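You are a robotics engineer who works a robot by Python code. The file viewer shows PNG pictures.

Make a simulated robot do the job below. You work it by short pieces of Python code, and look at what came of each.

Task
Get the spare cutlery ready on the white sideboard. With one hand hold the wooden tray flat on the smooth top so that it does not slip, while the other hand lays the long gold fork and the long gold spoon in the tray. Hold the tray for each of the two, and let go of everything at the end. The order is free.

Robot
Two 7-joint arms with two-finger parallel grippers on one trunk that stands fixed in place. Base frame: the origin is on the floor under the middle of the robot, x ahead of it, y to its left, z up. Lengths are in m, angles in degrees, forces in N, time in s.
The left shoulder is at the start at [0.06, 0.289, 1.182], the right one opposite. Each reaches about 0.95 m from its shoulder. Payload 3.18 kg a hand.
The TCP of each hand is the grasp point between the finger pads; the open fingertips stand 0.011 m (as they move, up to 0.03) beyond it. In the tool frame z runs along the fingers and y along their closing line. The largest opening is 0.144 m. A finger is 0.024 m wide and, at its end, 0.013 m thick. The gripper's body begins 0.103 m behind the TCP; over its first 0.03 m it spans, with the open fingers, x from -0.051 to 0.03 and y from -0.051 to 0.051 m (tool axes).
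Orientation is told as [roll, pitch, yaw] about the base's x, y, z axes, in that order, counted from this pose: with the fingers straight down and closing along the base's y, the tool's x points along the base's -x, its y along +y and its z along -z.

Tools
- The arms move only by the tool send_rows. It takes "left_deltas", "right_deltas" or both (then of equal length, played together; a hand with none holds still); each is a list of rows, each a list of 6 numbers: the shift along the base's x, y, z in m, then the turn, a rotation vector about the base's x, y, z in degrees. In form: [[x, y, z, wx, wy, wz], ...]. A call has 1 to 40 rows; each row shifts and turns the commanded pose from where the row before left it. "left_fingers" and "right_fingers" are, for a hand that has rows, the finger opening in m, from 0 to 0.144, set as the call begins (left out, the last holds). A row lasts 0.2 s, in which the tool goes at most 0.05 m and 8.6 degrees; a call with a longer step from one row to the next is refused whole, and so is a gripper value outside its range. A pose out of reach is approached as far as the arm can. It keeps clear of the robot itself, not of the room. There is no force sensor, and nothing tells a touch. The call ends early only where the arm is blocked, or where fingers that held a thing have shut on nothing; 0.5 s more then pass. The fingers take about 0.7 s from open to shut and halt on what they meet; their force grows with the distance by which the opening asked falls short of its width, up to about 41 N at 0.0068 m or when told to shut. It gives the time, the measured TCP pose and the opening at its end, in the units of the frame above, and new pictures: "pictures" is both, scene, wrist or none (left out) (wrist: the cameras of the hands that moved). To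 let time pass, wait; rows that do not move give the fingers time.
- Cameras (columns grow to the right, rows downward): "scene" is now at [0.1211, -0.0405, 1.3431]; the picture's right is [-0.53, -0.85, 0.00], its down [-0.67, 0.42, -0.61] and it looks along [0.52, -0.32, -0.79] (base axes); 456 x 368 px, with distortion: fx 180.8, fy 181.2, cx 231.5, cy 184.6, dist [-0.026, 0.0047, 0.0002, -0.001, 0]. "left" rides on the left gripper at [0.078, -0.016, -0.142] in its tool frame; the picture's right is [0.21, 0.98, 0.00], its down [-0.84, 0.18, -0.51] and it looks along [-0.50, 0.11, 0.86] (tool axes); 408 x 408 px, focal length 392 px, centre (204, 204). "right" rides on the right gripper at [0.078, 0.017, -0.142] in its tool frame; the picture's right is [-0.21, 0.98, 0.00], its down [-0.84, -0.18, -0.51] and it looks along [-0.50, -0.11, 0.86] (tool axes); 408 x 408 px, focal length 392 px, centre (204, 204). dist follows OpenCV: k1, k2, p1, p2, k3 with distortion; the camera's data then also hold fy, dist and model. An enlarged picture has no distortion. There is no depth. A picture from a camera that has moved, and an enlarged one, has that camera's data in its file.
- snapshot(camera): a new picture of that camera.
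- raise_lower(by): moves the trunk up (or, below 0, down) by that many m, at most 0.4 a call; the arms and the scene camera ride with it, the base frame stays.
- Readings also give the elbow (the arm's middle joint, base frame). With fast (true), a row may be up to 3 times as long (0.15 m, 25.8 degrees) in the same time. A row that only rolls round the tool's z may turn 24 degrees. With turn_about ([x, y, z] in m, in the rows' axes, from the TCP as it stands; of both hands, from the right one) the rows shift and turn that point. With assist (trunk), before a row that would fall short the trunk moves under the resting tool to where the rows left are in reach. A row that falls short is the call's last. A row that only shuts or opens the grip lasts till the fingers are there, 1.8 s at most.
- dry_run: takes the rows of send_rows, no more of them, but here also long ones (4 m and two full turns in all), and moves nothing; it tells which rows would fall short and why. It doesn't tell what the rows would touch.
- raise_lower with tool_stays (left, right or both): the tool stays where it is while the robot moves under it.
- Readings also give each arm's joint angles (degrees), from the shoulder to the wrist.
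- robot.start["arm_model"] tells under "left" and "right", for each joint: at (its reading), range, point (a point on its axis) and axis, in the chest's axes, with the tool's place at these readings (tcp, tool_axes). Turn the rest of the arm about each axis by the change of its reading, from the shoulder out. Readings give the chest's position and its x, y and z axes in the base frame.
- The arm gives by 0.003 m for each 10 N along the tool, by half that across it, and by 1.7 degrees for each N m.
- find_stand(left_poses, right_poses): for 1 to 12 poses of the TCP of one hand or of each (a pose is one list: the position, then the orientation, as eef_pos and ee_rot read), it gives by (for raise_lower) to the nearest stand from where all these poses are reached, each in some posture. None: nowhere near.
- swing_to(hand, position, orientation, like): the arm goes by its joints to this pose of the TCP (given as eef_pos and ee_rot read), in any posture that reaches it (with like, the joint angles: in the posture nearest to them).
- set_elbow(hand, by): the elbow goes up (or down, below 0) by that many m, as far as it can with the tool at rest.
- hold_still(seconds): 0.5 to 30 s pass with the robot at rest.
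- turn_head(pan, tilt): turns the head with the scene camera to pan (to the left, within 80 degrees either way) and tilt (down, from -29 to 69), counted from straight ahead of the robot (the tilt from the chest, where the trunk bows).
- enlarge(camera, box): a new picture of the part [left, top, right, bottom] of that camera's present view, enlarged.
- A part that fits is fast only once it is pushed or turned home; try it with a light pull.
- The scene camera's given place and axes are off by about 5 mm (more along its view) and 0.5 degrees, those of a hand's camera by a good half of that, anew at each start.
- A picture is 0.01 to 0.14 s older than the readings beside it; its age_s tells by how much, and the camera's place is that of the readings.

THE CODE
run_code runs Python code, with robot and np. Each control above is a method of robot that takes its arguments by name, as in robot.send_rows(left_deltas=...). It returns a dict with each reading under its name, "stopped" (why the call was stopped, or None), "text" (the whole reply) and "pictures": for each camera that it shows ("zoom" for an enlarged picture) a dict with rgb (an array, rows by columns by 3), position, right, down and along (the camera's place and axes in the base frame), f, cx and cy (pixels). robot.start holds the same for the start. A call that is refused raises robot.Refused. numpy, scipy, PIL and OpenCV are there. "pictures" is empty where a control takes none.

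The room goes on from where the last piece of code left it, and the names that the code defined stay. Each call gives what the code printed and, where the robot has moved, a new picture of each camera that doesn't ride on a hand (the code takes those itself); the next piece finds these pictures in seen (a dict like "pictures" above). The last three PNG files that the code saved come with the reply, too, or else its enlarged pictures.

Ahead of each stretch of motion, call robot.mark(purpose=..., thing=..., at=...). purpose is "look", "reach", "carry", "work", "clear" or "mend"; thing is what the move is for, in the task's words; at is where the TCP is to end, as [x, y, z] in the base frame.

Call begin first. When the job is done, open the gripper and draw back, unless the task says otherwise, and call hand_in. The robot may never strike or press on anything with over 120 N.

Request:
begin()

```text
The code runs in /workdir/runs/start0.
time_s: 0.0
left_eef_pos: [0.4153, -0.0505, 1.1536]
left_ee_rot: [-0.1, 0.1, 0.2]
left_grip_width: 0.144
left_joint angles: [115.4, 3.1, -79.2, 89.9, -111.4, 126.1, -133.0]
left_elbow: [0.3945, 0.2778, 1.33]
right_eef_pos: [0.4148, -0.5456, 1.1595]
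right_ee_rot: [0.0, 0.1, 0.0]
right_grip_width: 0.1437
right_joint angles: [103.2, -11.6, 64.1, 100.9, 8.4, 153.5, 19.8]
right_elbow: [0.417, -0.2426, 1.2617]
trunk travel left (down, up): [-0.263, 0.107]
chest position: [0.0404, -0.0009, 1.183]
chest axes: [[0.9989, 0.0, -0.0477], [0.0, 1.0, 0.0], [0.0477, 0.0, 0.9989]]
head pan, tilt: [-31.8, 52.4]
at 0 s; pictures: scene
```

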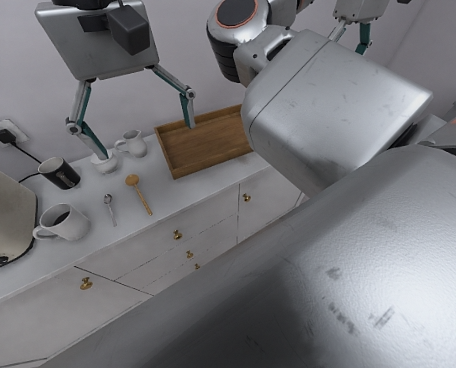

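```python
from PIL import Image
print(robot.start.keys())
print(robot.start['text'])
print(robot.start['arm_model'])
P={}
for c in ['scene','left','right']:
    r=robot.snapshot(camera=c)
    P[c]=r['pictures'][c]
    print({k:v for k,v in P[c].items() if k!='rgb'})
    im=Image.fromarray(P[c]['rgb']); im=im.resize((im.width*2,im.height*2),Image.LANCZOS); im.save(f'{c}0.png')
```

```text
dict_keys(['stopped', 'text', 'time_s', 'left_eef_pos', 'left_ee_rot', 'left_grip_width', 'left_joint angles', 'left_elbow', 'right_eef_pos', 'right_ee_rot', 'right_grip_width', 'right_joint angles', 'right_elbow', 'trunk travel left (down, up)', 'chest position', 'chest axes', 'head pan, tilt', 'pictures', 'arm_model'])
time_s: 0.0
left_eef_pos: [0.4153, -0.0505, 1.1536]
left_ee_rot: [-0.1, 0.1, 0.2]
left_grip_width: 0.144
left_joint angles: [115.4, 3.1, -79.2, 89.9, -111.4, 126.1, -133.0]
left_elbow: [0.3945, 0.2778, 1.33]
right_eef_pos: [0.4148, -0.5456, 1.1595]
right_ee_rot: [0.0, 0.1, 0.0]
right_grip_width: 0.1437
right_joint angles: [103.2, -11.6, 64.1, 100.9, 8.4, 153.5, 19.8]
right_elbow: [0.417, -0.2426, 1.2617]
trunk travel left (down, up): [-0.263, 0.107]
chest position: [0.0404, -0.0009, 1.183]
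chest axes: [[0.9989, 0.0, -0.0477], [0.0, 1.0, 0.0], [0.0477, 0.0, 0.9989]]
head pan, tilt: [-31.8, 52.4]
{'left': {'at': [115.39, 3.1, -79.24, 89.95, -111.36, 126.06, -133.05], 'range': [[-66.0, 170.0], [-23.0, 147.0], [-147.0, 147.0], [2.0, 144.0], [-164.0, 164.0], [-164.0, 164.0], [-172.0, 172.0]], 'point': [[0.02, 0.2156, 0.0], [0.02, 0.2886, 0.0], [0.1185, 0.2945, 0.0468], [0.3474, 0.2776, 0.1618], [0.3722, 0.1738, 0.1959], [0.3651, -0.0503, 0.2397], [0.3676, -0.0504, 0.1847]], 'axis': [[0.0, -1.0, 0.0], [-0.4288, 0.0, 0.9034], [-0.9021, -0.0541, -0.4282], [0.4304, -0.1864, -0.8832], [0.0312, 0.9809, -0.1918], [0.6074, 0.5938, 0.5278], [-0.0464, 0.002, 0.9989]], 'slides': [False, False, False, False, False, False, False], 'tcp': [0.3767, -0.0508, -0.011], 'tool_axes': [[-0.9989, -0.0027, -0.0464], [-0.0026, 1.0, -0.0021], [0.0464, -0.002, -0.9989]]}, 'right': {'at': [103.17, -11.6, 64.07, 100.87, 8.4, 153.49, 19.84], 'range': [[-66.0, 170.0], [-23.0, 147.0], [-147.0, 147.0], [2.0, 144.0], [-164.0, 164.0], [-164.0, 164.0], [-172.0, 172.0]], 'point': [[0.02, -0.2156, 0.0], [0.02, -0.2886, 0.0], [0.1242, -0.2666, 0.0244], [0.3696, -0.243, 0.0959], [0.3881, -0.3391, 0.1502], [0.3641, -0.5454, 0.2454], [0.3667, -0.5454, 0.1905]], 'axis': [[0.0, -1.0, 0.0], [0.2279, 0.0, -0.9737], [0.9538, 0.2011, 0.2232], [0.2906, -0.4283, -0.8556], [-0.1047, -0.9031, 0.4165], [0.3169, -0.8146, -0.4858], [0.0467, -0.0001, -0.9989]], 'slides': [False, False, False, False, False, False, False], 'tcp': [0.3759, -0.5454, -0.0053], 'tool_axes': [[-0.9989, 0.0, -0.0467], [0.0, 1.0, -0.0001], [0.0467, -0.0001, -0.9989]]}}
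{'position': array([ 0.1211, -0.0405,  1.3431]), 'right': array([-0.5275, -0.8496,  0.    ]), 'down': array([-0.6731,  0.4179, -0.6102]), 'along': array([ 0.5184, -0.3218, -0.7923]), 'f': 180.8, 'cx': 231.5, 'cy': 184.6, 'fy': 181.2, 'dist': array([-0.026 ,  0.0047,  0.0002, -0.001 ,  0.    ]), 'model': 'radial', 'age_s': 0.017}
{'position': array([ 0.3375, -0.0673,  1.2955]), 'right': array([-0.2113,  0.9774, -0.0022]), 'down': array([0.843 , 0.1833, 0.5056]), 'along': array([ 0.4946,  0.1051, -0.8627]), 'f': 391.8, 'cx': 204.0, 'cy': 204.0, 'age_s': 0.038}
{'position': array([ 0.338 , -0.5292,  1.3022]), 'right': array([ 0.2095,  0.9778, -0.0015]), 'down': array([ 0.843 , -0.18  ,  0.5069]), 'along': array([ 0.4954, -0.1075, -0.862 ]), 'f': 391.8, 'cx': 204.0, 'cy': 204.0, 'age_s': 0.034}
at 0 s; pictures: scene0.png, left0.png, right0.png
```

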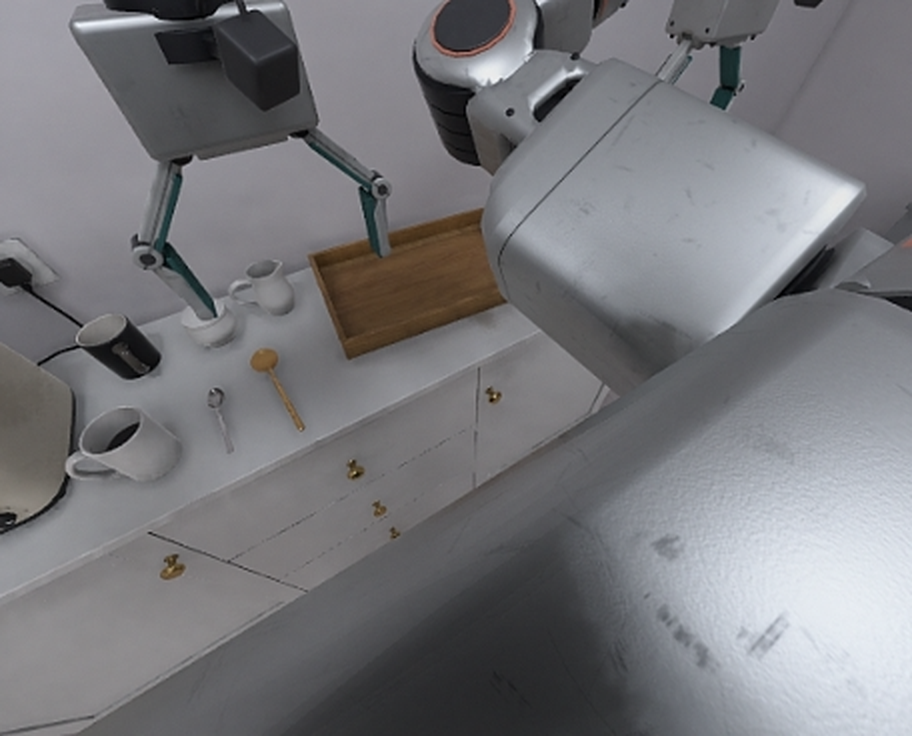

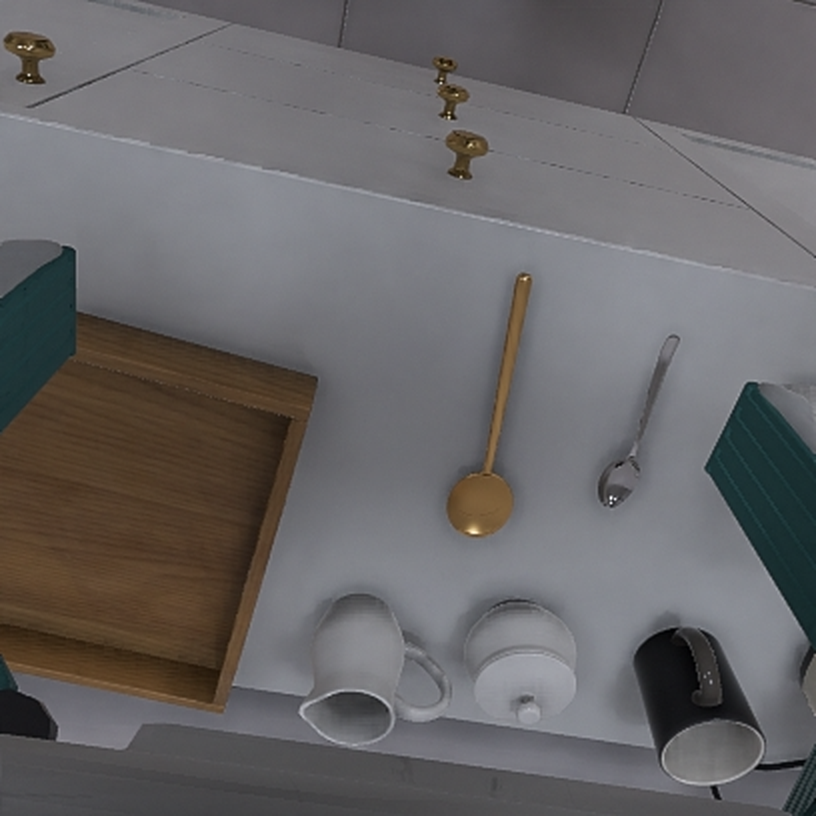

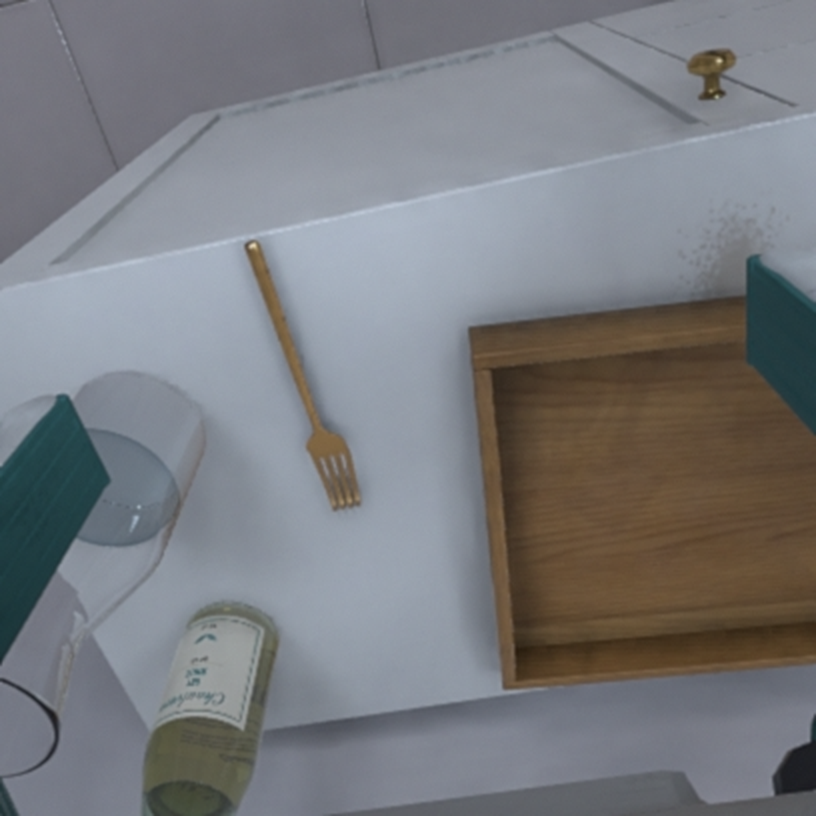

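```python
import cv2
def ray(p,u,v):
    if 'dist' in p and p.get('dist') is not None:
        K=np.array([[p['f'],0,p['cx']],[0,p.get('fy',p['f']),p['cy']],[0,0,1]])
        x,y=cv2.undistortPoints(np.array([[[u,v]]],float),K,np.array(p['dist']))[0,0]
    else:
        x=(u-p['cx'])/p['f']; y=(v-p['cy'])/p.get('fy',p['f'])
    d=x*np.array(p['right'])+y*np.array(p['down'])+np.array(p['along'])
    return np.array(p['position']),d/np.linalg.norm(d)
def tri(*obs):
    A=np.zeros((3,3));b=np.zeros(3);rs=[]
    for p,u,v in obs:
        o,d=ray(p,u,v);M=np.eye(3)-np.outer(d,d);A+=M;b+=M@o;rs.append((o,M))
    X=np.linalg.solve(A,b)
    return X.round(4),[round(float(np.linalg.norm(M@(X-o))),4) for o,M in rs]
def onz(p,u,v,z):
    o,d=ray(p,u,v);return (o+d*(z-o[2])/d[2]).round(4)
def proj(p,X):
    d=np.array(X)-p['position'];x=d@p['right']/(d@p['along']);y=d@p['down']/(d@p['along'])
    if 'dist' in p and p.get('dist') is not None:
        k1,k2,p1,p2,k3=p['dist'];r2=x*x+y*y;k=1+k1*r2+k2*r2*r2
        x,y=x*k+2*p1*x*y+p2*(r2+2*x*x),y*k+p1*(r2+2*y*y)+2*p2*x*y
    return np.array([p['cx']+p['f']*x,p['cy']+p.get('fy',p['f'])*y])
def zoom(c,box,name):
    r=robot.enlarge(camera=c,box=box);p=r['pictures']['zoom'];Image.fromarray(p['rgb']).save(name+'.png');print(name,p['rgb'].shape,{k:v for k,v in p.items() if k!='rgb'});return p
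Z1=zoom('scene',[90,95,260,235],'z1')
Z2=zoom('left',[130,120,350,290],'z2')
Z3=zoom('right',[100,100,280,280],'z3')
```

```text
z1 (373, 456, 3) {'position': array([ 0.1211, -0.0405,  1.3431]), 'right': array([-0.5275, -0.8496,  0.    ]), 'down': array([-0.6731,  0.4179, -0.6102]), 'along': array([ 0.5184, -0.3218, -0.7923]), 'f': 473.9, 'cx': 378.9, 'cy': 238.7, 'age_s': 0.017}
z2 (408, 408, 3) {'position': array([ 0.3375, -0.0673,  1.2955]), 'right': array([-0.2113,  0.9774, -0.0022]), 'down': array([0.843 , 0.1833, 0.5056]), 'along': array([ 0.4946,  0.1051, -0.8627]), 'f': 726.6, 'cx': 137.2, 'cy': 202.1, 'age_s': 0.038}
z3 (408, 408, 3) {'position': array([ 0.338 , -0.5292,  1.3022]), 'right': array([ 0.2095,  0.9778, -0.0015]), 'down': array([ 0.843 , -0.18  ,  0.5069]), 'along': array([ 0.4954, -0.1075, -0.862 ]), 'f': 888.1, 'cx': 235.7, 'cy': 235.7, 'age_s': 0.034}
at 0 s; pictures: z1.png, z2.png, z3.png
```

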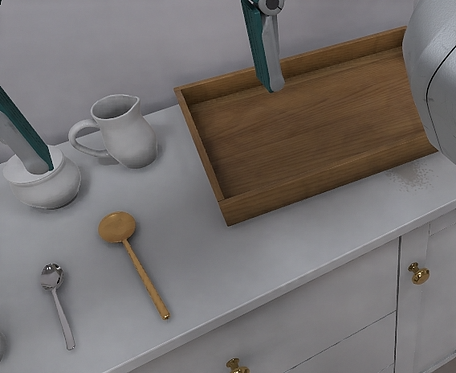

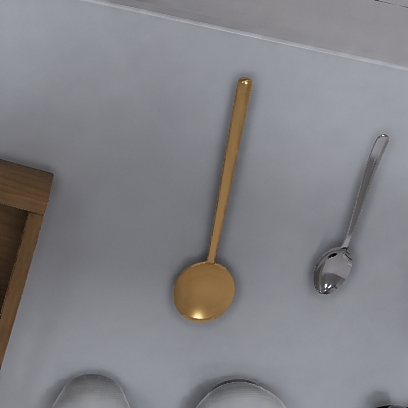

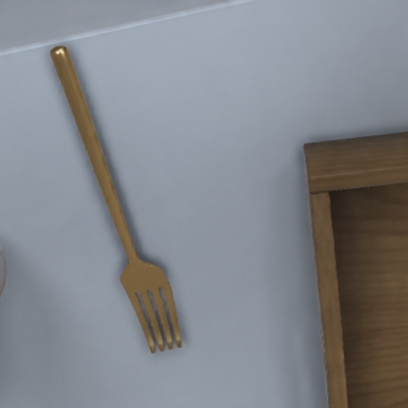

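```python
S,L,R=P['scene'],P['left'],P['right']
print('spoon end',tri((Z1,166.5,318),(Z2,245,79)))
print('spoon bowl',tri((Z1,116.5,227),(Z2,204.5,291)))
print('teaspoon end',tri((Z1,71,349),(Z2,385,134)))
print('tray near left bottom',tri((Z1,228,226),(Z2,53,174)))
print('tray near left top',tri((Z1,219,202),(Z2,43,213)))
print('tray far left top',tri((Z1,174.5,88),(L,111.5,356)))
print('knob',tri((L,14.5,22),(R,356,30.5)), tri((L,14.5,22),(R,356,30.5),(Z1,421,275)))
print('knob base',tri((L,15.5,39.5),(R,355.5,47.5)))
print('gap top',tri((L,13.5,53),(R,398.5,52.7)),tri((L,13.5,53),(R,398.5,52.7),(Z1,400,236)))
for z in [0.82,0.83,0.84,0.85]:
    print(z,'edge L',onz(L,0,56,z),onz(L,407,143,z),'edge R',onz(R,0,144,z),onz(R,407,57,z),'edge S',onz(Z1,140,367,z),onz(Z1,455,201,z))
```

```text
spoon end (array([0.4958, 0.038 , 0.8234]), [0.0037, 0.0037])
spoon bowl (array([0.6727, 0.0556, 0.8276]), [0.0045, 0.0045])
teaspoon end (array([0.5119, 0.1442, 0.8283]), [0.0043, 0.0043])
tray near left bottom (array([ 0.6021, -0.0794,  0.8143]), [0.0038, 0.0038])
tray near left top (array([ 0.6114, -0.0808,  0.8561]), [0.0039, 0.0039])
tray far left top (array([ 0.9299, -0.1096,  0.8408]), [0.0054, 0.0054])
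knob (array([ 0.4552, -0.3252,  0.6712]), [0.0008, 0.0008]) (array([ 0.4543, -0.3268,  0.6765]), [0.0037, 0.0008, 0.0035])
knob base (array([ 0.4798, -0.3255,  0.6685]), [0.0008, 0.0008])
gap top (array([ 0.4798, -0.2955,  0.7489]), [0.0013, 0.0013]) (array([ 0.4791, -0.2986,  0.7637]), [0.0094, 0.0031, 0.009])
0.82 edge L [ 0.4668 -0.281   0.82  ] [0.4656 0.2268 0.82  ] edge R [ 0.4701 -0.8317  0.82  ] [ 0.4697 -0.3155  0.82  ] edge S [0.45   0.0795 0.82  ] [ 0.4638 -0.3862  0.82  ]
0.83 edge L [ 0.4641 -0.2765  0.83  ] [0.4629 0.2206 0.83  ] edge R [ 0.4674 -0.8255  0.83  ] [ 0.467  -0.3199  0.83  ] edge S [0.4437 0.0772 0.83  ] [ 0.4572 -0.3796  0.83  ]
0.84 edge L [ 0.4613 -0.272   0.84  ] [0.4602 0.2144 0.84  ] edge R [ 0.4646 -0.8192  0.84  ] [ 0.4643 -0.3244  0.84  ] edge S [0.4375 0.0749 0.84  ] [ 0.4507 -0.3729  0.84  ]
0.85 edge L [ 0.4586 -0.2675  0.85  ] [0.4575 0.2082 0.85  ] edge R [ 0.4619 -0.8129  0.85  ] [ 0.4615 -0.3288  0.85  ] edge S [0.4312 0.0726 0.85  ] [ 0.4441 -0.3663  0.85  ]
at 0 s; pictures: none, as the robot has not moved
```

```python
from scipy.spatial.transform import Rotation as Rot
R0=np.array([[-1,0,0],[0,1,0],[0,0,-1.]])
def Rtool(rpy): return Rot.from_euler('xyz',rpy,degrees=True).as_matrix()@R0
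def tipxy(p,u,v,pos,rpy,y):
    o,d=ray(p,u,v);Rm=Rtool(rpy);o=Rm.T@(o-np.array(pos));d=Rm.T@d
    return (o+d*(y-o[1])/d[1]).round(4)
st=robot.start
for u,v,y in [(376,191.5,.072),(353.5,234,.072),(37.5,124.5,-.072),(37.5,177.5,-.072)]:
    print('L',tipxy(L,u,v,st['left_eef_pos'],st['left_ee_rot'],y))
for u,v,y in [(374,129,.072),(374,181,.072),(33,197.5,-.072),(55,240,-.072)]:
    print('R',tipxy(R,u,v,st['right_eef_pos'],st['right_ee_rot'],y))
for z in [0.80,0.81,0.82]:
    print('z',z)
    print(' near bottom',onz(Z2,53,174,z),onz(L,39,156,z),onz(R,372,148,z),onz(Z3,304,144,z))
    h=z+0.042
    print(' near top',onz(Z2,43,213,h),onz(L,39,180,h),onz(R,372,170,h),onz(Z3,309,192,h))
    print(' far top',onz(L,111.5,356,h),onz(L,5,335,h),onz(R,407,331,h),onz(R,251.5,344,h))
    print(' spoon',onz(Z2,245,78,z+.005),onz(Z2,211,262,z+.005),onz(Z2,199,321,z+.01))
    print(' fork',onz(Z3,58,46,z+.005),onz(Z3,134,258,z+.005),onz(Z3,167,350,z+.01))
    print(' bottle',onz(R,120,301,z),'jug',onz(R,68,186,z),onz(R,102,215,z))
Z4=zoom('left',[100,160,200,260],'z4')
Z5=zoom('right',[210,140,290,220],'z5')
Z6=zoom('left',[60,300,140,380],'z6')
```

```text
L [0.0146 0.072  0.0058]
L [-0.0088  0.072   0.0068]
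L [ 0.0123 -0.072   0.0116]
L [-0.0122 -0.072   0.0114]
R [0.0095 0.072  0.0092]
R [-0.0144  0.072   0.0089]
R [ 0.0119 -0.072   0.002 ]
R [-0.0111 -0.072   0.0025]
z 0.8
 near bottom [ 0.6108 -0.0759  0.8   ] [ 0.5951 -0.2438  0.8   ] [ 0.5876 -0.3479  0.8   ] [ 0.5711 -0.5367  0.8   ]
 near top [ 0.6211 -0.0773  0.842 ] [ 0.6077 -0.2287  0.842 ] [ 0.5979 -0.363   0.842 ] [ 0.5825 -0.5385  0.842 ]
 far top [ 0.9309 -0.1044  0.842 ] [ 0.9162 -0.2834  0.842 ] [ 0.916  -0.3047  0.842 ] [ 0.8935 -0.5652  0.842 ]
 spoon [0.5025 0.0457 0.805 ] [0.6616 0.0638 0.805 ] [0.72   0.0685 0.81  ]
 fork [ 0.4781 -0.6649  0.805 ] [ 0.6264 -0.6604  0.805 ] [ 0.7011 -0.6567  0.81  ]
 bottle [ 0.7877 -0.7759  0.8   ] jug [ 0.5559 -0.7782  0.8   ] [ 0.6133 -0.7468  0.8   ]
z 0.81
 near bottom [ 0.6053 -0.0757  0.81  ] [ 0.5899 -0.2402  0.81  ] [ 0.5826 -0.3516  0.81  ] [ 0.5665 -0.5366  0.81  ]
 near top [ 0.6149 -0.0771  0.852 ] [ 0.6018 -0.2251  0.852 ] [ 0.5923 -0.3666  0.852 ] [ 0.5771 -0.5383  0.852 ]
 far top [ 0.9178 -0.1036  0.852 ] [ 0.9035 -0.2787  0.852 ] [ 0.9034 -0.3096  0.852 ] [ 0.8814 -0.5644  0.852 ]
 spoon [0.4991 0.0434 0.815 ] [0.655  0.0611 0.815 ] [0.7121 0.0657 0.82  ]
 fork [ 0.4753 -0.6622  0.815 ] [ 0.6206 -0.6577  0.815 ] [ 0.6937 -0.6541  0.82  ]
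 bottle [ 0.7787 -0.771   0.81  ] jug [ 0.5516 -0.7732  0.81  ] [ 0.6078 -0.7424  0.81  ]
z 0.82
 near bottom [ 0.5998 -0.0755  0.82  ] [ 0.5847 -0.2366  0.82  ] [ 0.5777 -0.3552  0.82  ] [ 0.5618 -0.5364  0.82  ]
 near top [ 0.6086 -0.0769  0.862 ] [ 0.5958 -0.2216  0.862 ] [ 0.5866 -0.3702  0.862 ] [ 0.5718 -0.5381  0.862 ]
 far top [ 0.9048 -0.1028  0.862 ] [ 0.8907 -0.2739  0.862 ] [ 0.8908 -0.3144  0.862 ] [ 0.8693 -0.5636  0.862 ]
 spoon [0.4957 0.0411 0.825 ] [0.6484 0.0584 0.825 ] [0.7042 0.0629 0.83  ]
 fork [ 0.4725 -0.6594  0.825 ] [ 0.6148 -0.6551  0.825 ] [ 0.6863 -0.6515  0.83  ]
 bottle [ 0.7698 -0.7661  0.82  ] jug [ 0.5473 -0.7683  0.82  ] [ 0.6023 -0.7381  0.82  ]
z4 (408, 408, 3) {'position': array([ 0.3375, -0.0673,  1.2955]), 'right': array([-0.2113,  0.9774, -0.0022]), 'down': array([0.843 , 0.1833, 0.5056]), 'along': array([ 0.4946,  0.1051, -0.8627]), 'f': 1598.5, 'cx': 424.3, 'cy': 179.5, 'age_s': 0.038}
z5 (408, 408, 3) {'position': array([ 0.338 , -0.5292,  1.3022]), 'right': array([ 0.2095,  0.9778, -0.0015]), 'down': array([ 0.843 , -0.18  ,  0.5069]), 'along': array([ 0.4954, -0.1075, -0.862 ]), 'f': 1998.1, 'cx': -30.6, 'cy': 326.4, 'age_s': 0.034}
z6 (408, 408, 3) {'position': array([ 0.3375, -0.0673,  1.2955]), 'right': array([-0.2113,  0.9774, -0.0022]), 'down': array([0.843 , 0.1833, 0.5056]), 'along': array([ 0.4946,  0.1051, -0.8627]), 'f': 1998.1, 'cx': 734.4, 'cy': -489.6, 'age_s': 0.038}
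at 0 s; pictures: z4.png, z5.png, z6.png
```

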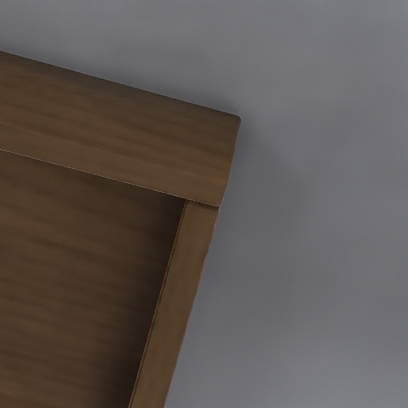

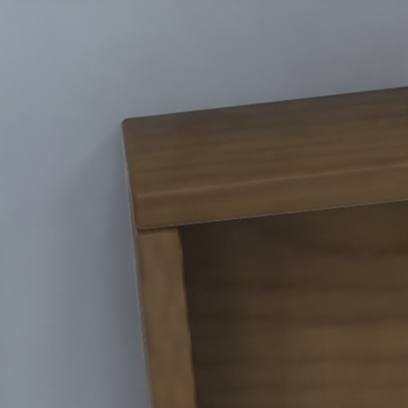

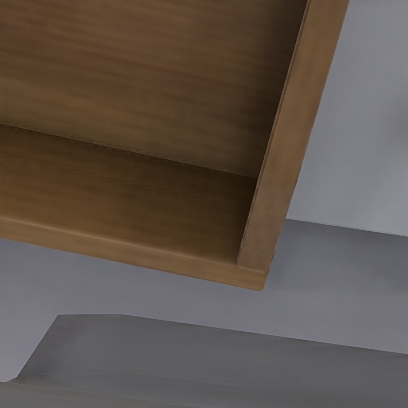

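```python
Lp={'spoon':[0.60,0.053,0.85,0,0,6],'place':[0.73,-0.19,0.86,0,0,-5],'place2':[0.67,-0.22,0.86,0,0,-60],'hold':[0.67,-0.087,0.87,0,0,-5]}
Rp={'hold':[0.66,-0.54,0.87,0,0,-5],'fork':[0.57,-0.656,0.85,0,0,2],'place':[0.71,-0.40,0.86,0,0,-5]}
for k,v in Lp.items():
    print('L',k,robot.find_stand(left_poses=[v])['text'])
for k,v in Rp.items():
    print('R',k,robot.find_stand(right_poses=[v])['text'])
print(robot.find_stand(left_poses=[Lp['spoon'],Lp['place'],Lp['hold']],right_poses=list(Rp.values())))
```

```text
L spoon by: -0.1
L place by: None
L place2 by: None
L hold by: -0.2
R hold by: -0.2
R fork by: -0.2
R place by: -0.2
{'stopped': None, 'text': 'by: None', 'by': None, 'pictures': {}}
at 0 s; pictures: scene
```

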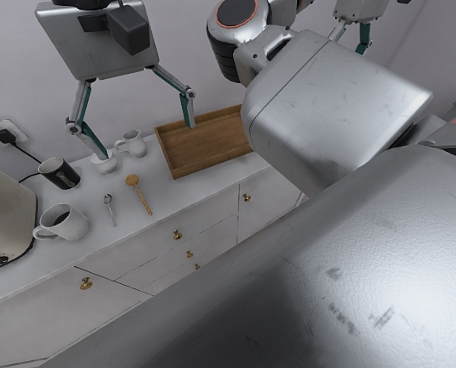

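```python
for pitch in [0,-10,-15,-20,-30,-40]:
    out=[]
    for xy in [(0.73,-0.19),(0.73,-0.15),(0.71,-0.14),(0.68,-0.14),(0.75,-0.16)]:
        out.append(robot.find_stand(left_poses=[[*xy,0.86,0,pitch,-5],[*xy,0.92,0,pitch,-5]])['by'])
    print(pitch,out)
r=robot.dry_run(left_deltas=[[0.185,0.10,-0.25,0,0,0],[0,0,-0.05,0,0,0]],right_deltas=[[0.245,0,-0.22,0,0,0],[0,0,-0.07,0,0,0]])
print(r)
```

```text
0 [None, None, None, None, None]
-10 [None, None, None, None, None]
-15 [None, None, None, None, None]
-20 [None, None, None, -0.1, None]
-30 [None, None, -0.2, -0.2, None]
-40 [None, -0.2, -0.2, -0.2, -0.1]
{'stopped': None, 'text': 'every row is in reach', 'every row is in reach': '', 'pictures': {}}
at 0 s; pictures: scene
```

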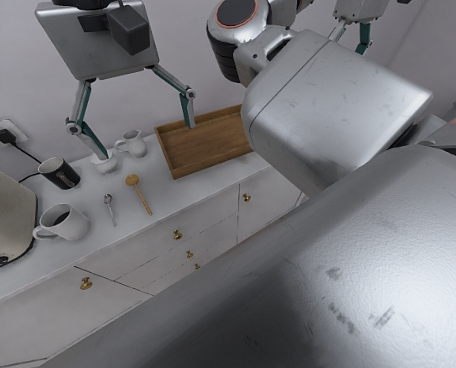

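```python
def delta(p0,r0,p1,r1):
    w=(Rot.from_euler('xyz',r1,degrees=True)*Rot.from_euler('xyz',r0,degrees=True).inv()).as_rotvec(degrees=True)
    return [*(np.array(p1)-np.array(p0)).tolist(),*w.tolist()]
def chain(start,poses):
    rows=[];c=start
    for p in poses:
        rows.append(delta(c[:3],c[3:],p[:3],p[3:]));c=p
    return rows
L0=list(st['left_eef_pos'])+list(st['left_ee_rot']);R0p=list(st['right_eef_pos'])+list(st['right_ee_rot'])
for tgt in [[0.73,-0.15,0.92,0,0,-5],[0.73,-0.15,0.92,0,-15,-5],[0.73,-0.15,0.92,0,-25,-5],[0.70,-0.18,0.92,0,-20,-35],[0.67,-0.087,0.92,0,0,-5]]:
    t2=list(tgt);t2[2]=0.86
    r=robot.dry_run(left_deltas=chain(L0,[[0.60,0.053,0.85,0,tgt[4],6],[0.60,0.053,0.92,0,tgt[4],6],tgt,t2]))
    print(tgt,r['text'])
r=robot.dry_run(right_deltas=chain(R0p,[Rp['hold'],Rp['fork'],Rp['place']]));print(r['text'])
```

```text
[0.73, -0.15, 0.92, 0, 0, -5] left hand would fall short: row 3, 4 (row 3: joint 7 at its end (1 is at the shoulder); short by 0.116 m and 5.0 degrees; no clear posture reaches the last pose from here; with assist the robot looks for a place from which the rows are in reach)
[0.73, -0.15, 0.92, 0, -15, -5] left hand would fall short: row 3, 4 (row 3: the arm would meet the robot's body; short by 0.065 m and 3.0 degrees; no clear posture reaches the last pose from here; it does with the tool turned by [-22.0, -19.0, -6.0] degrees about the base axes; with assist the robot looks for a place from which the rows are in reach)
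[0.73, -0.15, 0.92, 0, -25, -5] left hand would fall short: row 3, 4 (row 3: the arm would meet the robot's body; short by 0.036 m and 2.0 degrees; no clear posture reaches the last pose from here; it does with the tool turned by [-21.0, -19.0, -9.0] degrees about the base axes; with assist the robot looks for a place from which the rows are in reach)
[0.7, -0.18, 0.92, 0, -20, -35] left hand would fall short: row 3, 4 (row 3: the arm would meet the robot's body; short by 0.037 m and 6.0 degrees; no clear posture reaches the last pose from here; it does with the tool turned by [-17.0, -25.0, 0.0] degrees about the base axes; with assist the robot looks for a place from which the rows are in reach)
[0.67, -0.087, 0.92, 0, 0, -5] left hand would fall short: row 3, 4 (row 3: the arm would meet the robot's body; short by 0.028 m and 2.0 degrees; the last pose is in reach with the trunk moved by -0.2 m; with assist the robot looks for a place from which the rows are in reach)
every row is in reach
at 0 s; pictures: scene
```

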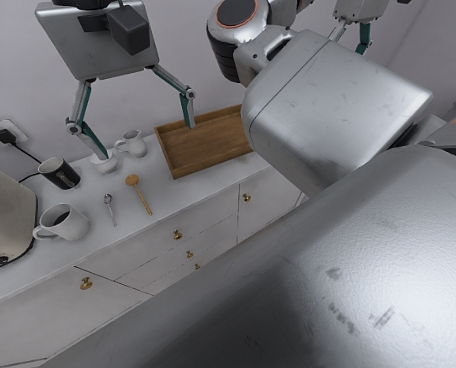

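```python
print('mug',onz(S,78,232,0.82),'kettle',onz(S,36,225,0.83),onz(S,10,262,0.83),onz(S,37,198,0.83))
print(robot.find_stand(right_poses=[[0.60,0.053,0.85,0,0,6]])['by'])
for wait in [[0.43,0.20,1.13,0,-10,0],[0.45,0.24,1.10,0,-20,0]]:
    Ls=[wait,wait,wait,[0.60,0.0,1.0,0,-25,-5],[0.665,-0.087,0.93,0,-25,-5],[0.665,-0.087,0.86,0,-25,-5],[0.665,-0.087,0.86,0,-25,-5]]
    Rs=[[0.60,0.053,0.95,0,0,6],[0.60,0.053,0.84,0,0,6],[0.60,0.053,0.95,0,0,6],[0.68,-0.28,0.97,0,0,-5],[0.72,-0.30,0.96,0,0,-5],[0.72,-0.30,0.96,0,0,-5],[0.73,-0.30,0.85,0,0,-5]]
    r=robot.dry_run(left_deltas=chain(L0,Ls),right_deltas=chain(R0p,Rs));print(wait,r['text'])
```

```text
mug [0.5564 0.2455 0.82  ] kettle [0.6434 0.3522 0.83  ] [0.5503 0.4104 0.83  ] [0.7622 0.3534 0.83  ]
0.0
[0.43, 0.2, 1.13, 0, -10, 0] right hand would fall short: row 1, 2, 3, 4, 5, 6, 7 (row 1: the arm would meet the robot's body; short by 0.66 m and 6.0 degrees; another posture of the arm reaches the last pose; with assist the robot looks for a place from which the rows are in reach)
[0.45, 0.24, 1.1, 0, -20, 0] right hand would fall short: row 1, 2, 3, 4, 5, 6, 7 (row 1: the arm would meet the robot's body; short by 0.66 m and 6.0 degrees; another posture of the arm reaches the last pose; with assist the robot looks for a place from which the rows are in reach)
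at 0 s; pictures: scene
```

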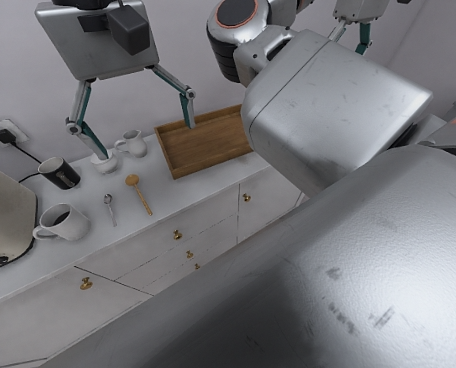

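```python
wait=[0.45,0.24,1.12,0,-15,0]
for via in [[0.58,-0.45,1.03,0,0,0],[0.55,-0.35,1.05,0,0,0],[0.52,-0.5,1.08,0,0,0],[0.50,-0.30,1.03,0,0,0]]:
    Ls=[wait,wait,wait,wait,[0.60,0.0,1.0,0,-25,-5],[0.665,-0.087,0.93,0,-25,-5],[0.665,-0.087,0.86,0,-25,-5],[0.665,-0.087,0.86,0,-25,-5]]
    Rs=[via,[0.60,0.053,0.95,0,0,6],[0.60,0.053,0.84,0,0,6],[0.60,0.053,0.95,0,0,6],[0.68,-0.28,0.97,0,0,-5],[0.72,-0.30,0.96,0,0,-5],[0.72,-0.30,0.96,0,0,-5],[0.73,-0.30,0.85,0,0,-5]]
    r=robot.dry_run(left_deltas=chain(L0,Ls),right_deltas=chain(R0p,Rs));print(via,r['text'])
```

```text
[0.58, -0.45, 1.03, 0, 0, 0] right hand would fall short: row 1, 2, 3, 4, 5, 6, 7, 8 (row 1: the arm would meet the robot's body; short by 0.187 m and 0.0 degrees; another posture of the arm reaches the last pose; with assist the robot looks for a place from which the rows are in reach)
[0.55, -0.35, 1.05, 0, 0, 0] right hand would fall short: row 1, 2, 3, 4, 5, 6, 7, 8 (row 1: the arm would meet the robot's body; short by 0.24 m and 0.0 degrees; another posture of the arm reaches the last pose; with assist the robot looks for a place from which the rows are in reach)
[0.52, -0.5, 1.08, 0, 0, 0] right hand would fall short: row 1, 2, 3, 4, 5, 6, 7, 8 (row 1: the arm would meet the robot's body; short by 0.08 m and 0.0 degrees; another posture of the arm reaches the last pose; with assist the robot looks for a place from which the rows are in reach)
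[0.5, -0.3, 1.03, 0, 0, 0] right hand would fall short: row 1, 2, 3, 4, 5, 6, 7, 8 (row 1: the arm would meet the robot's body; short by 0.29 m and 0.0 degrees; another posture of the arm reaches the last pose; with assist the robot looks for a place from which the rows are in reach)
at 0 s; pictures: scene
```

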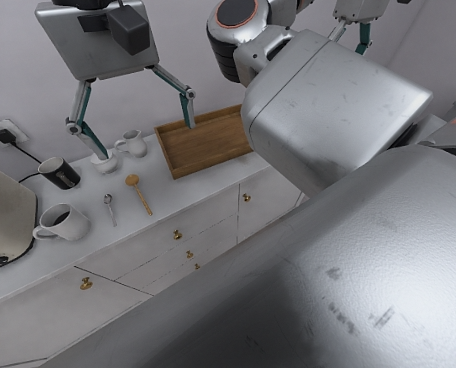

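```python
from scipy.optimize import least_squares
AM=st['arm_model']
CP=np.array(st['chest position']);CA=np.array(st['chest axes']).T
def fk(h,q,CP=CP,CA=CA):
    m=AM[h];Rm=np.eye(3);t=np.zeros(3);pts=[]
    for i in range(7):
        p=np.array(m['point'][i]);a=np.array(m['axis'][i]);a=a/np.linalg.norm(a)
        pts.append(Rm@p+t)
        Ri=Rot.from_rotvec(a*np.radians(q[i]-m['at'][i])).as_matrix()
        t=Rm@(p-Ri@p)+t;Rm=Rm@Ri
    tcp=Rm@np.array(m['tcp'])+t;Rt=Rm@np.array(m['tool_axes']).T
    return CP+CA@tcp,CA@Rt,[CP+CA@p for p in pts]
print(fk('right',st['right_joint angles'])[0],np.round(fk('right',st['right_joint angles'])[2],3))
def ik(h,pose,q0,fix=None):
    lo,hi=np.array(AM[h]['range']).T
    Rt=Rtool(pose[3:])
    def f(q):
        p,Rm,_=fk(h,q)
        e=[*(p-np.array(pose[:3]))*100,*Rot.from_matrix(Rm@Rt.T).as_rotvec()*30,*((q-q0)*1e-4)]
        if fix: e.append((q[fix[0]]-fix[1])*0.1)
        return e
    s=least_squares(f,np.clip(q0,lo+.1,hi-.1),bounds=(lo,hi))
    return s.x,np.linalg.norm(f(s.x)[:6])
rng=np.random.default_rng(0)
def survey(h,pose,js=(-120,-90,-60,-30,0,30,60,90)):
    lo,hi=np.array(AM[h]['range']).T
    for j3 in js:
        sols=[]
        for k in range(8):
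            q0=rng.uniform(lo,hi);q0[0]=90;q0[1]=0;q0[2]=j3;q0[3]=60
            q,e=ik(h,pose,q0,(2,j3))
            if e<0.05 and abs(q[2]-j3)<1 and not any(np.abs(q-s).max()<3 for s in sols): sols.append(q)
        for s in sols: print('  ',s.round(0),'elbow',fk(h,s)[2][3].round(2))
for pose in [[0.60,0.053,0.95,0,0,6],[0.73,-0.30,0.86,0,0,-5],[0.57,-0.656,0.85,0,0,2]]:
    print(pose);survey('right',pose)
```

```text
[ 0.41558782 -0.54623021  1.15975526] [[ 0.06  -0.217  1.182]
 [ 0.06  -0.29   1.182]
 [ 0.166 -0.268  1.202]
 [ 0.414 -0.244  1.261]
 [ 0.435 -0.34   1.315]
 [ 0.416 -0.546  1.411]
 [ 0.416 -0.546  1.356]]
[0.6, 0.053, 0.95, 0, 0, 6]
   [ 111.   -8. -120.   59.  -82.   87. -154.] elbow [ 0.4  -0.21  1.28]
   [  95.   -4.  -90.   59. -124.  111. -159.] elbow [ 0.42 -0.23  1.19]
   [  95.   -4.  -90.   59.  128. -111.   93.] elbow [ 0.42 -0.23  1.19]
   [  78.   -8.  -60.   59.  113. -139.  106.] elbow [ 0.41 -0.21  1.11]
[0.73, -0.3, 0.86, 0, 0, -5]
   [  97.   19. -120.   44.  140.  -88.   50.] elbow [ 0.41 -0.38  1.19]
   [  87.   22.  -90.   44.  119. -102.   58.] elbow [ 0.41 -0.4   1.15]
   [  76.   19.  -60.   44.  101. -116.   63.] elbow [ 0.4  -0.38  1.1 ]
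   [  76.   19.  -60.   44. -157.  116.  165.] elbow [ 0.4  -0.38  1.1 ]
   [  69.   12.  -30.   44.   80. -129.   63.] elbow [ 0.4  -0.35  1.06]
   [  66.    1.    0.   44.   51. -136.   55.] elbow [ 0.4  -0.3   1.05]
   [ 66.   1.   0.  44. 130. 136. 134.] elbow [ 0.4  -0.3   1.05]
   [ 69. -10.  30.  43. 101. 130. 125.] elbow [ 0.4  -0.24  1.06]
   [  69.  -10.   30.   44.   15. -130.   39.] elbow [ 0.4  -0.24  1.06]
   [ 76. -17.  60.  43.  80. 117. 125.] elbow [ 0.41 -0.21  1.1 ]
   [  76.  -17.   60.   44.  -22. -117.   23.] elbow [ 0.41 -0.21  1.1 ]
   [ 87. -20.  90.  43.  61. 102. 130.] elbow [ 0.41 -0.19  1.14]
   [  87.  -20.   90.   44.  -56. -102.   13.] elbow [ 0.41 -0.19  1.14]
[0.57, -0.656, 0.85, 0, 0, 2]
   [ 101.   63. -120.   62.  130.  -86.   19.] elbow [ 0.25 -0.6   1.19]
   [ 84.  65. -90.  62. 120. -97.  24.] elbow [ 0.24 -0.61  1.15]
   [  66.   63.  -60.   62. -138.  109.  139.] elbow [ 0.24 -0.6   1.11]
   [  66.   63.  -60.   62.  112. -109.   29.] elbow [ 0.24 -0.6   1.11]
   [  52.   56.  -30.   62.  102. -124.   33.] elbow [ 0.24 -0.58  1.06]
   [ 46.  42.   0.  62. 154. 144. 102.] elbow [ 0.27 -0.53  1.01]
   [  46.   42.    0.   62.   88. -144.   35.] elbow [ 0.27 -0.53  1.01]
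   [  52.   24.   30.   62.   54. -152.   21.] elbow [ 0.33 -0.45  0.99]
   [ 52.  24.  30.  62. 107. 152.  73.] elbow [ 0.33 -0.45  0.99]
   [  66.   10.   60.   62.   -1. -132.  -14.] elbow [ 0.38 -0.38  1.04]
   [ 66.  11.  60.  62.  83. 132.  70.] elbow [ 0.38 -0.38  1.04]
   [ 84.   6.  90.  62.  65. 105.  77.] elbow [ 0.41 -0.36  1.13]
   [  84.    6.   90.   62.  -49. -105.  -37.] elbow [ 0.41 -0.36  1.13]
at 0 s; pictures: none, as the robot has not moved
```

```python
q0=np.array(st['right_joint angles'])
def simswing(h,q0,q1):
    p0=fk(h,q0)[0];p1=fk(h,q1)[0]
    for s in np.linspace(0,1,9):
        q=q0+(q1-q0)*s;p,Rm,pts=fk(h,q)
        d=p1-p0;t=np.clip((p-p0)@d/(d@d),0,1)
        print('   ',round(s,2),p.round(2),'dev',round(np.linalg.norm(p-p0-t*d),2),'z axis',Rm[:,2].round(2),'elbow',pts[3].round(2),'wrist',pts[5].round(2))
for pose,g in [([0.59,0.05,0.98,0,0,6],[95,-4,-85,59,128,-111,93]),([0.59,0.05,0.98,0,0,186],[95,-4,-85,59,-124,111,21]),([0.59,0.05,0.98,0,0,6],[95,-4,-85,59,-124,111,-159])]:
    q1,e=ik('right',pose,np.array(g,float),(2,-85));print(pose,q1.round(0),e);simswing('right',q0,q1)
for pose in [[0.665,-0.087,0.86,0,-25,-5],[0.665,-0.087,0.93,0,-25,-5],[0.665,-0.087,0.86,0,-35,-5]]:
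    print(pose);survey('left',pose,(-110,-90,-70,-50))
```

```text
[0.59, 0.05, 0.98, 0, 0, 6] [  95.   -3.  -85.   63.  129. -117.   99.] 3.469989656432057e-07
    0.0 [ 0.42 -0.55  1.16] dev 0.0 z axis [-0.  0. -1.] elbow [ 0.41 -0.24  1.26] wrist [ 0.42 -0.55  1.41]
    0.12 [ 0.37 -0.63  1.3 ] dev 0.17 z axis [-0.19 -0.58 -0.8 ] elbow [ 0.41 -0.25  1.26] wrist [ 0.41 -0.48  1.5 ]
    0.25 [ 0.35 -0.63  1.53] dev 0.38 z axis [-0.26 -0.95 -0.16] elbow [ 0.41 -0.24  1.26] wrist [ 0.42 -0.39  1.57]
    0.38 [ 0.38 -0.47  1.75] dev 0.59 z axis [-0.2  -0.77  0.61] elbow [ 0.41 -0.24  1.26] wrist [ 0.43 -0.28  1.59]
    0.5 [ 0.44 -0.19  1.83] dev 0.75 z axis [-0.04 -0.07  1.  ] elbow [ 0.42 -0.24  1.25] wrist [ 0.45 -0.17  1.58]
    0.62 [0.51 0.1  1.71] dev 0.72 z axis [0.12 0.68 0.72] elbow [ 0.42 -0.24  1.24] wrist [ 0.48 -0.07  1.53]
    0.75 [0.56 0.25 1.44] dev 0.5 z axis [ 0.19  0.98 -0.02] elbow [ 0.42 -0.24  1.23] wrist [0.51 0.   1.45]
    0.88 [0.58 0.21 1.16] dev 0.24 z axis [ 0.13  0.67 -0.73] elbow [ 0.42 -0.24  1.22] wrist [0.55 0.05 1.34]
    1.0 [0.59 0.05 0.98] dev 0.0 z axis [ 0. -0. -1.] elbow [ 0.42 -0.24  1.2 ] wrist [0.59 0.05 1.23]
[0.59, 0.05, 0.98, 0, 0, 186] [  95.   -3.  -85.   63. -130.  117.   20.] 2.700915055163796e-07
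    0.0 [ 0.42 -0.55  1.16] dev 0.0 z axis [-0.  0. -1.] elbow [ 0.41 -0.24  1.26] wrist [ 0.42 -0.55  1.41]
    0.12 [ 0.33 -0.55  1.28] dev 0.15 z axis [-0.33 -0.28 -0.9 ] elbow [ 0.41 -0.25  1.26] wrist [ 0.41 -0.48  1.5 ]
    0.25 [ 0.26 -0.49  1.4 ] dev 0.3 z axis [-0.65 -0.39 -0.66] elbow [ 0.41 -0.24  1.26] wrist [ 0.42 -0.39  1.57]
    0.38 [ 0.21 -0.35  1.49] dev 0.44 z axis [-0.87 -0.27 -0.4 ] elbow [ 0.41 -0.24  1.26] wrist [ 0.43 -0.28  1.59]
    0.5 [ 0.21 -0.17  1.51] dev 0.52 z axis [-0.96  0.01 -0.28] elbow [ 0.42 -0.24  1.25] wrist [ 0.45 -0.17  1.58]
    0.62 [0.26 0.01 1.44] dev 0.51 z axis [-0.88  0.31 -0.36] elbow [ 0.42 -0.24  1.24] wrist [ 0.48 -0.07  1.53]
    0.75 [0.35 0.12 1.29] dev 0.39 z axis [-0.65  0.46 -0.61] elbow [ 0.42 -0.23  1.23] wrist [0.51 0.01 1.45]
    0.88 [0.47 0.13 1.12] dev 0.2 z axis [-0.34  0.34 -0.88] elbow [ 0.42 -0.24  1.22] wrist [0.55 0.05 1.34]
    1.0 [0.59 0.05 0.98] dev 0.0 z axis [-0.  0. -1.] elbow [ 0.42 -0.24  1.2 ] wrist [0.59 0.05 1.23]
[0.59, 0.05, 0.98, 0, 0, 6] [  95.   -3.  -85.   63. -130.  117. -160.] 2.7028583466018616e-07
    0.0 [ 0.42 -0.55  1.16] dev 0.0 z axis [-0.  0. -1.] elbow [ 0.41 -0.24  1.26] wrist [ 0.42 -0.55  1.41]
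    0.12 [ 0.33 -0.55  1.28] dev 0.15 z axis [-0.33 -0.28 -0.9 ] elbow [ 0.41 -0.25  1.26] wrist [ 0.41 -0.48  1.5 ]
    0.25 [ 0.26 -0.49  1.4 ] dev 0.3 z axis [-0.65 -0.39 -0.66] elbow [ 0.41 -0.24  1.26] wrist [ 0.42 -0.39  1.57]
    0.38 [ 0.21 -0.35  1.49] dev 0.44 z axis [-0.87 -0.27 -0.4 ] elbow [ 0.41 -0.24  1.26] wrist [ 0.43 -0.28  1.59]
    0.5 [ 0.21 -0.17  1.51] dev 0.52 z axis [-0.96  0.01 -0.28] elbow [ 0.42 -0.24  1.25] wrist [ 0.45 -0.17  1.58]
    0.62 [0.26 0.01 1.44] dev 0.51 z axis [-0.88  0.31 -0.36] elbow [ 0.42 -0.24  1.24] wrist [ 0.48 -0.07  1.53]
    0.75 [0.35 0.12 1.29] dev 0.39 z axis [-0.65  0.45 -0.61] elbow [ 0.42 -0.24  1.23] wrist [0.51 0.01 1.45]
    0.88 [0.47 0.13 1.12] dev 0.2 z axis [-0.34  0.34 -0.88] elbow [ 0.42 -0.24  1.22] wrist [0.55 0.05 1.34]
    1.0 [0.59 0.05 0.98] dev 0.0 z axis [ 0. -0. -1.] elbow [ 0.42 -0.24  1.2 ] wrist [0.59 0.05 1.23]
[0.665, -0.087, 0.86, 0, -25, -5]
   [  94.   -7. -110.   65.   96.  -75.   95.] elbow [0.42 0.21 1.18]
   [ 82.  -5. -90.  65.  84. -91.  95.] elbow [0.41 0.23 1.11]
   [  82.   -5.  -90.   64. -150.   91. -139.] elbow [0.41 0.23 1.11]
   [  69.   -7.  -70.   65.   70. -104.   92.] elbow [0.39 0.21 1.05]
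   [  58.  -14.  -50.   65.   53. -113.   84.] elbow [0.36 0.18 1.  ]
[0.665, -0.087, 0.93, 0, -25, -5]
   [ 103.   -6. -110.   67.  105.  -78.   94.] elbow [0.42 0.22 1.23]
   [ 103.   -6. -110.   67. -118.   78. -129.] elbow [0.42 0.22 1.23]
   [ 90.  -4. -90.  67.  93. -95.  97.] elbow [0.42 0.23 1.16]
   [  90.   -4.  -90.   67. -144.   95. -140.] elbow [0.42 0.23 1.16]
   [  77.   -6.  -70.   67.   80. -111.   96.] elbow [0.41 0.22 1.09]
   [  65.  -13.  -50.   67.   64. -123.   90.] elbow [0.38 0.18 1.04]
[0.665, -0.087, 0.86, 0, -35, -5]
   [  93.   -5. -110.   74. -143.   76. -114.] elbow [0.42 0.23 1.17]
   [  93.   -5. -110.   74.   80.  -76.  108.] elbow [0.42 0.23 1.17]
   [ 79.  -2. -90.  74.  69. -91. 103.] elbow [0.41 0.24 1.09]
   [  79.   -2.  -91.   74. -164.   91. -130.] elbow [0.41 0.24 1.1 ]
   [  64.   -5.  -70.   74.   56. -103.   95.] elbow [0.38 0.23 1.02]
   [  51.  -12.  -50.   74.   39. -108.   82.] elbow [0.33 0.19 0.96]
at 0 s; pictures: none, as the robot has not moved
```

```python
g=np.array([100,30,-85,80,120,-110,60.])
for pose in [[0.50,-0.36,1.12,0,0,2],[0.53,-0.33,1.10,0,0,2],[0.57,-0.1,1.03,0,0,4],[0.60,0.053,0.95,0,0,6],[0.61,0.055,0.85,0,0,6],[0.72,-0.30,0.96,0,0,-5],[0.73,-0.30,0.86,0,0,-5],[0.57,-0.656,0.95,0,0,2],[0.57,-0.656,0.85,0,0,2]]:
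    q,e=ik('right',pose,g,(2,-85));print(pose,q.round(0),round(e,3),fk('right',q)[2][3].round(2))
print(robot.dry_run(right_deltas=chain(R0p,[[0.53,-0.33,1.10,0,0,2]]))['text'])
print(robot.dry_run(right_deltas=chain(R0p,[[0.60,0.053,0.95,0,0,6]]),left_deltas=chain(L0,[wait]))['text'])
for vias in [[[0.66,-0.56,0.98,0,0,0],[0.72,-0.40,0.98,0,0,0]],[[0.55,-0.60,1.05,0,0,0],[0.60,-0.40,0.95,0,-30,0]],[[0.62,-0.58,1.0,0,0,0],[0.70,-0.5,0.96,0,0,0],[0.745,-0.36,0.96,0,0,0]]]:
    Rs=vias+[[0.60,0.053,0.95,0,0,6]]
    print(robot.dry_run(right_deltas=chain(R0p,Rs),left_deltas=chain(L0,[wait]*len(Rs)))['text'])
```

```text
[0.5, -0.36, 1.12, 0, 0, 2] [ 112.   57.  -85.  103.  158. -138.  100.] 0.0 [ 0.27 -0.58  1.26]
[0.53, -0.33, 1.1, 0, 0, 2] [ 109.   52.  -85.   99.  153. -134.   97.] 0.0 [ 0.3  -0.56  1.25]
[0.57, -0.1, 1.03, 0, 0, 4] [ 100.   21.  -85.   87.  138. -121.  104.] 0.0 [ 0.41 -0.39  1.23]
[0.6, 0.053, 0.95, 0, 0, 6] [  92.   -4.  -85.   59.  125. -115.   95.] 0.0 [ 0.42 -0.23  1.18]
[0.61, 0.055, 0.85, 0, 0, 6] [  82.   -6.  -85.   53.  112. -107.   88.] 0.0 [ 0.41 -0.22  1.12]
[0.72, -0.3, 0.96, 0, 0, -5] [  93.   25.  -85.   50.  125. -116.   69.] 0.0 [ 0.4  -0.41  1.19]
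[0.73, -0.3, 0.86, 0, 0, -5] [  85.   22.  -85.   44.  116. -104.   59.] 0.0 [ 0.41 -0.4   1.14]
[0.57, -0.656, 0.95, 0, 0, 2] [  92.   66.  -85.   64.  126. -114.   33.] 0.0 [ 0.24 -0.61  1.18]
[0.57, -0.656, 0.85, 0, 0, 2] [ 81.  65. -85.  62. 119. -99.  25.] 0.0 [ 0.24 -0.61  1.15]
right hand would fall short: row 1 (row 1: the arm would meet the robot's body; short by 0.251 m and 2.0 degrees; another posture of the arm reaches the last pose; with assist the robot looks for a place from which the rows are in reach)
right hand would fall short: row 1 (row 1: the arm would meet the robot's body; short by 0.66 m and 6.0 degrees; another posture of the arm reaches the last pose; with assist the robot looks for a place from which the rows are in reach)
right hand would fall short: row 3 (row 3: the arm would meet the robot's body; short by 0.434 m and 5.0 degrees; another posture of the arm reaches the last pose; with assist the robot looks for a place from which the rows are in reach)
right hand would fall short: row 2, 3 (row 2: the arm would meet the robot's body; short by 0.146 m and 19.0 degrees; another posture of the arm reaches the last pose; with assist the robot looks for a place from which the rows are in reach)
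right hand would fall short: row 4 (row 4: the arm would meet the robot's body; short by 0.401 m and 5.0 degrees; another posture of the arm reaches the last pose; with assist the robot looks for a place from which the rows are in reach)
at 0 s; pictures: scene
```

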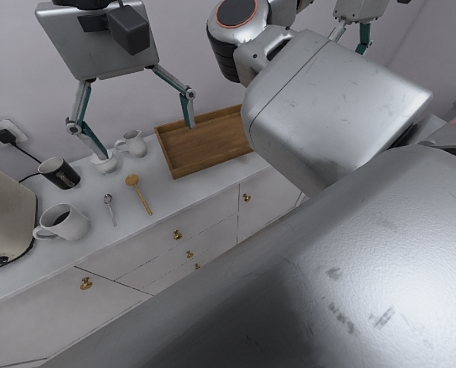

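```python
robot.mark(purpose='reach',thing='long gold spoon',at=[0.61,0.055,0.85])
try:
    r=robot.swing_to(hand='right',position=[0.53,-0.33,1.10],orientation=[0,0,2],like=[109,52,-85,99,153,-134,97])
    print(r['text']);last=r
    P1={c:robot.snapshot(camera=c)['pictures'][c] for c in ['right']}
    im=Image.fromarray(P1['right']['rgb']);im.resize((816,816),Image.LANCZOS).save('r1.png')
except robot.Refused as e:
    print('refused',e)
```

```text
refused it found no way there; nothing moved
at 0 s; pictures: scene
```

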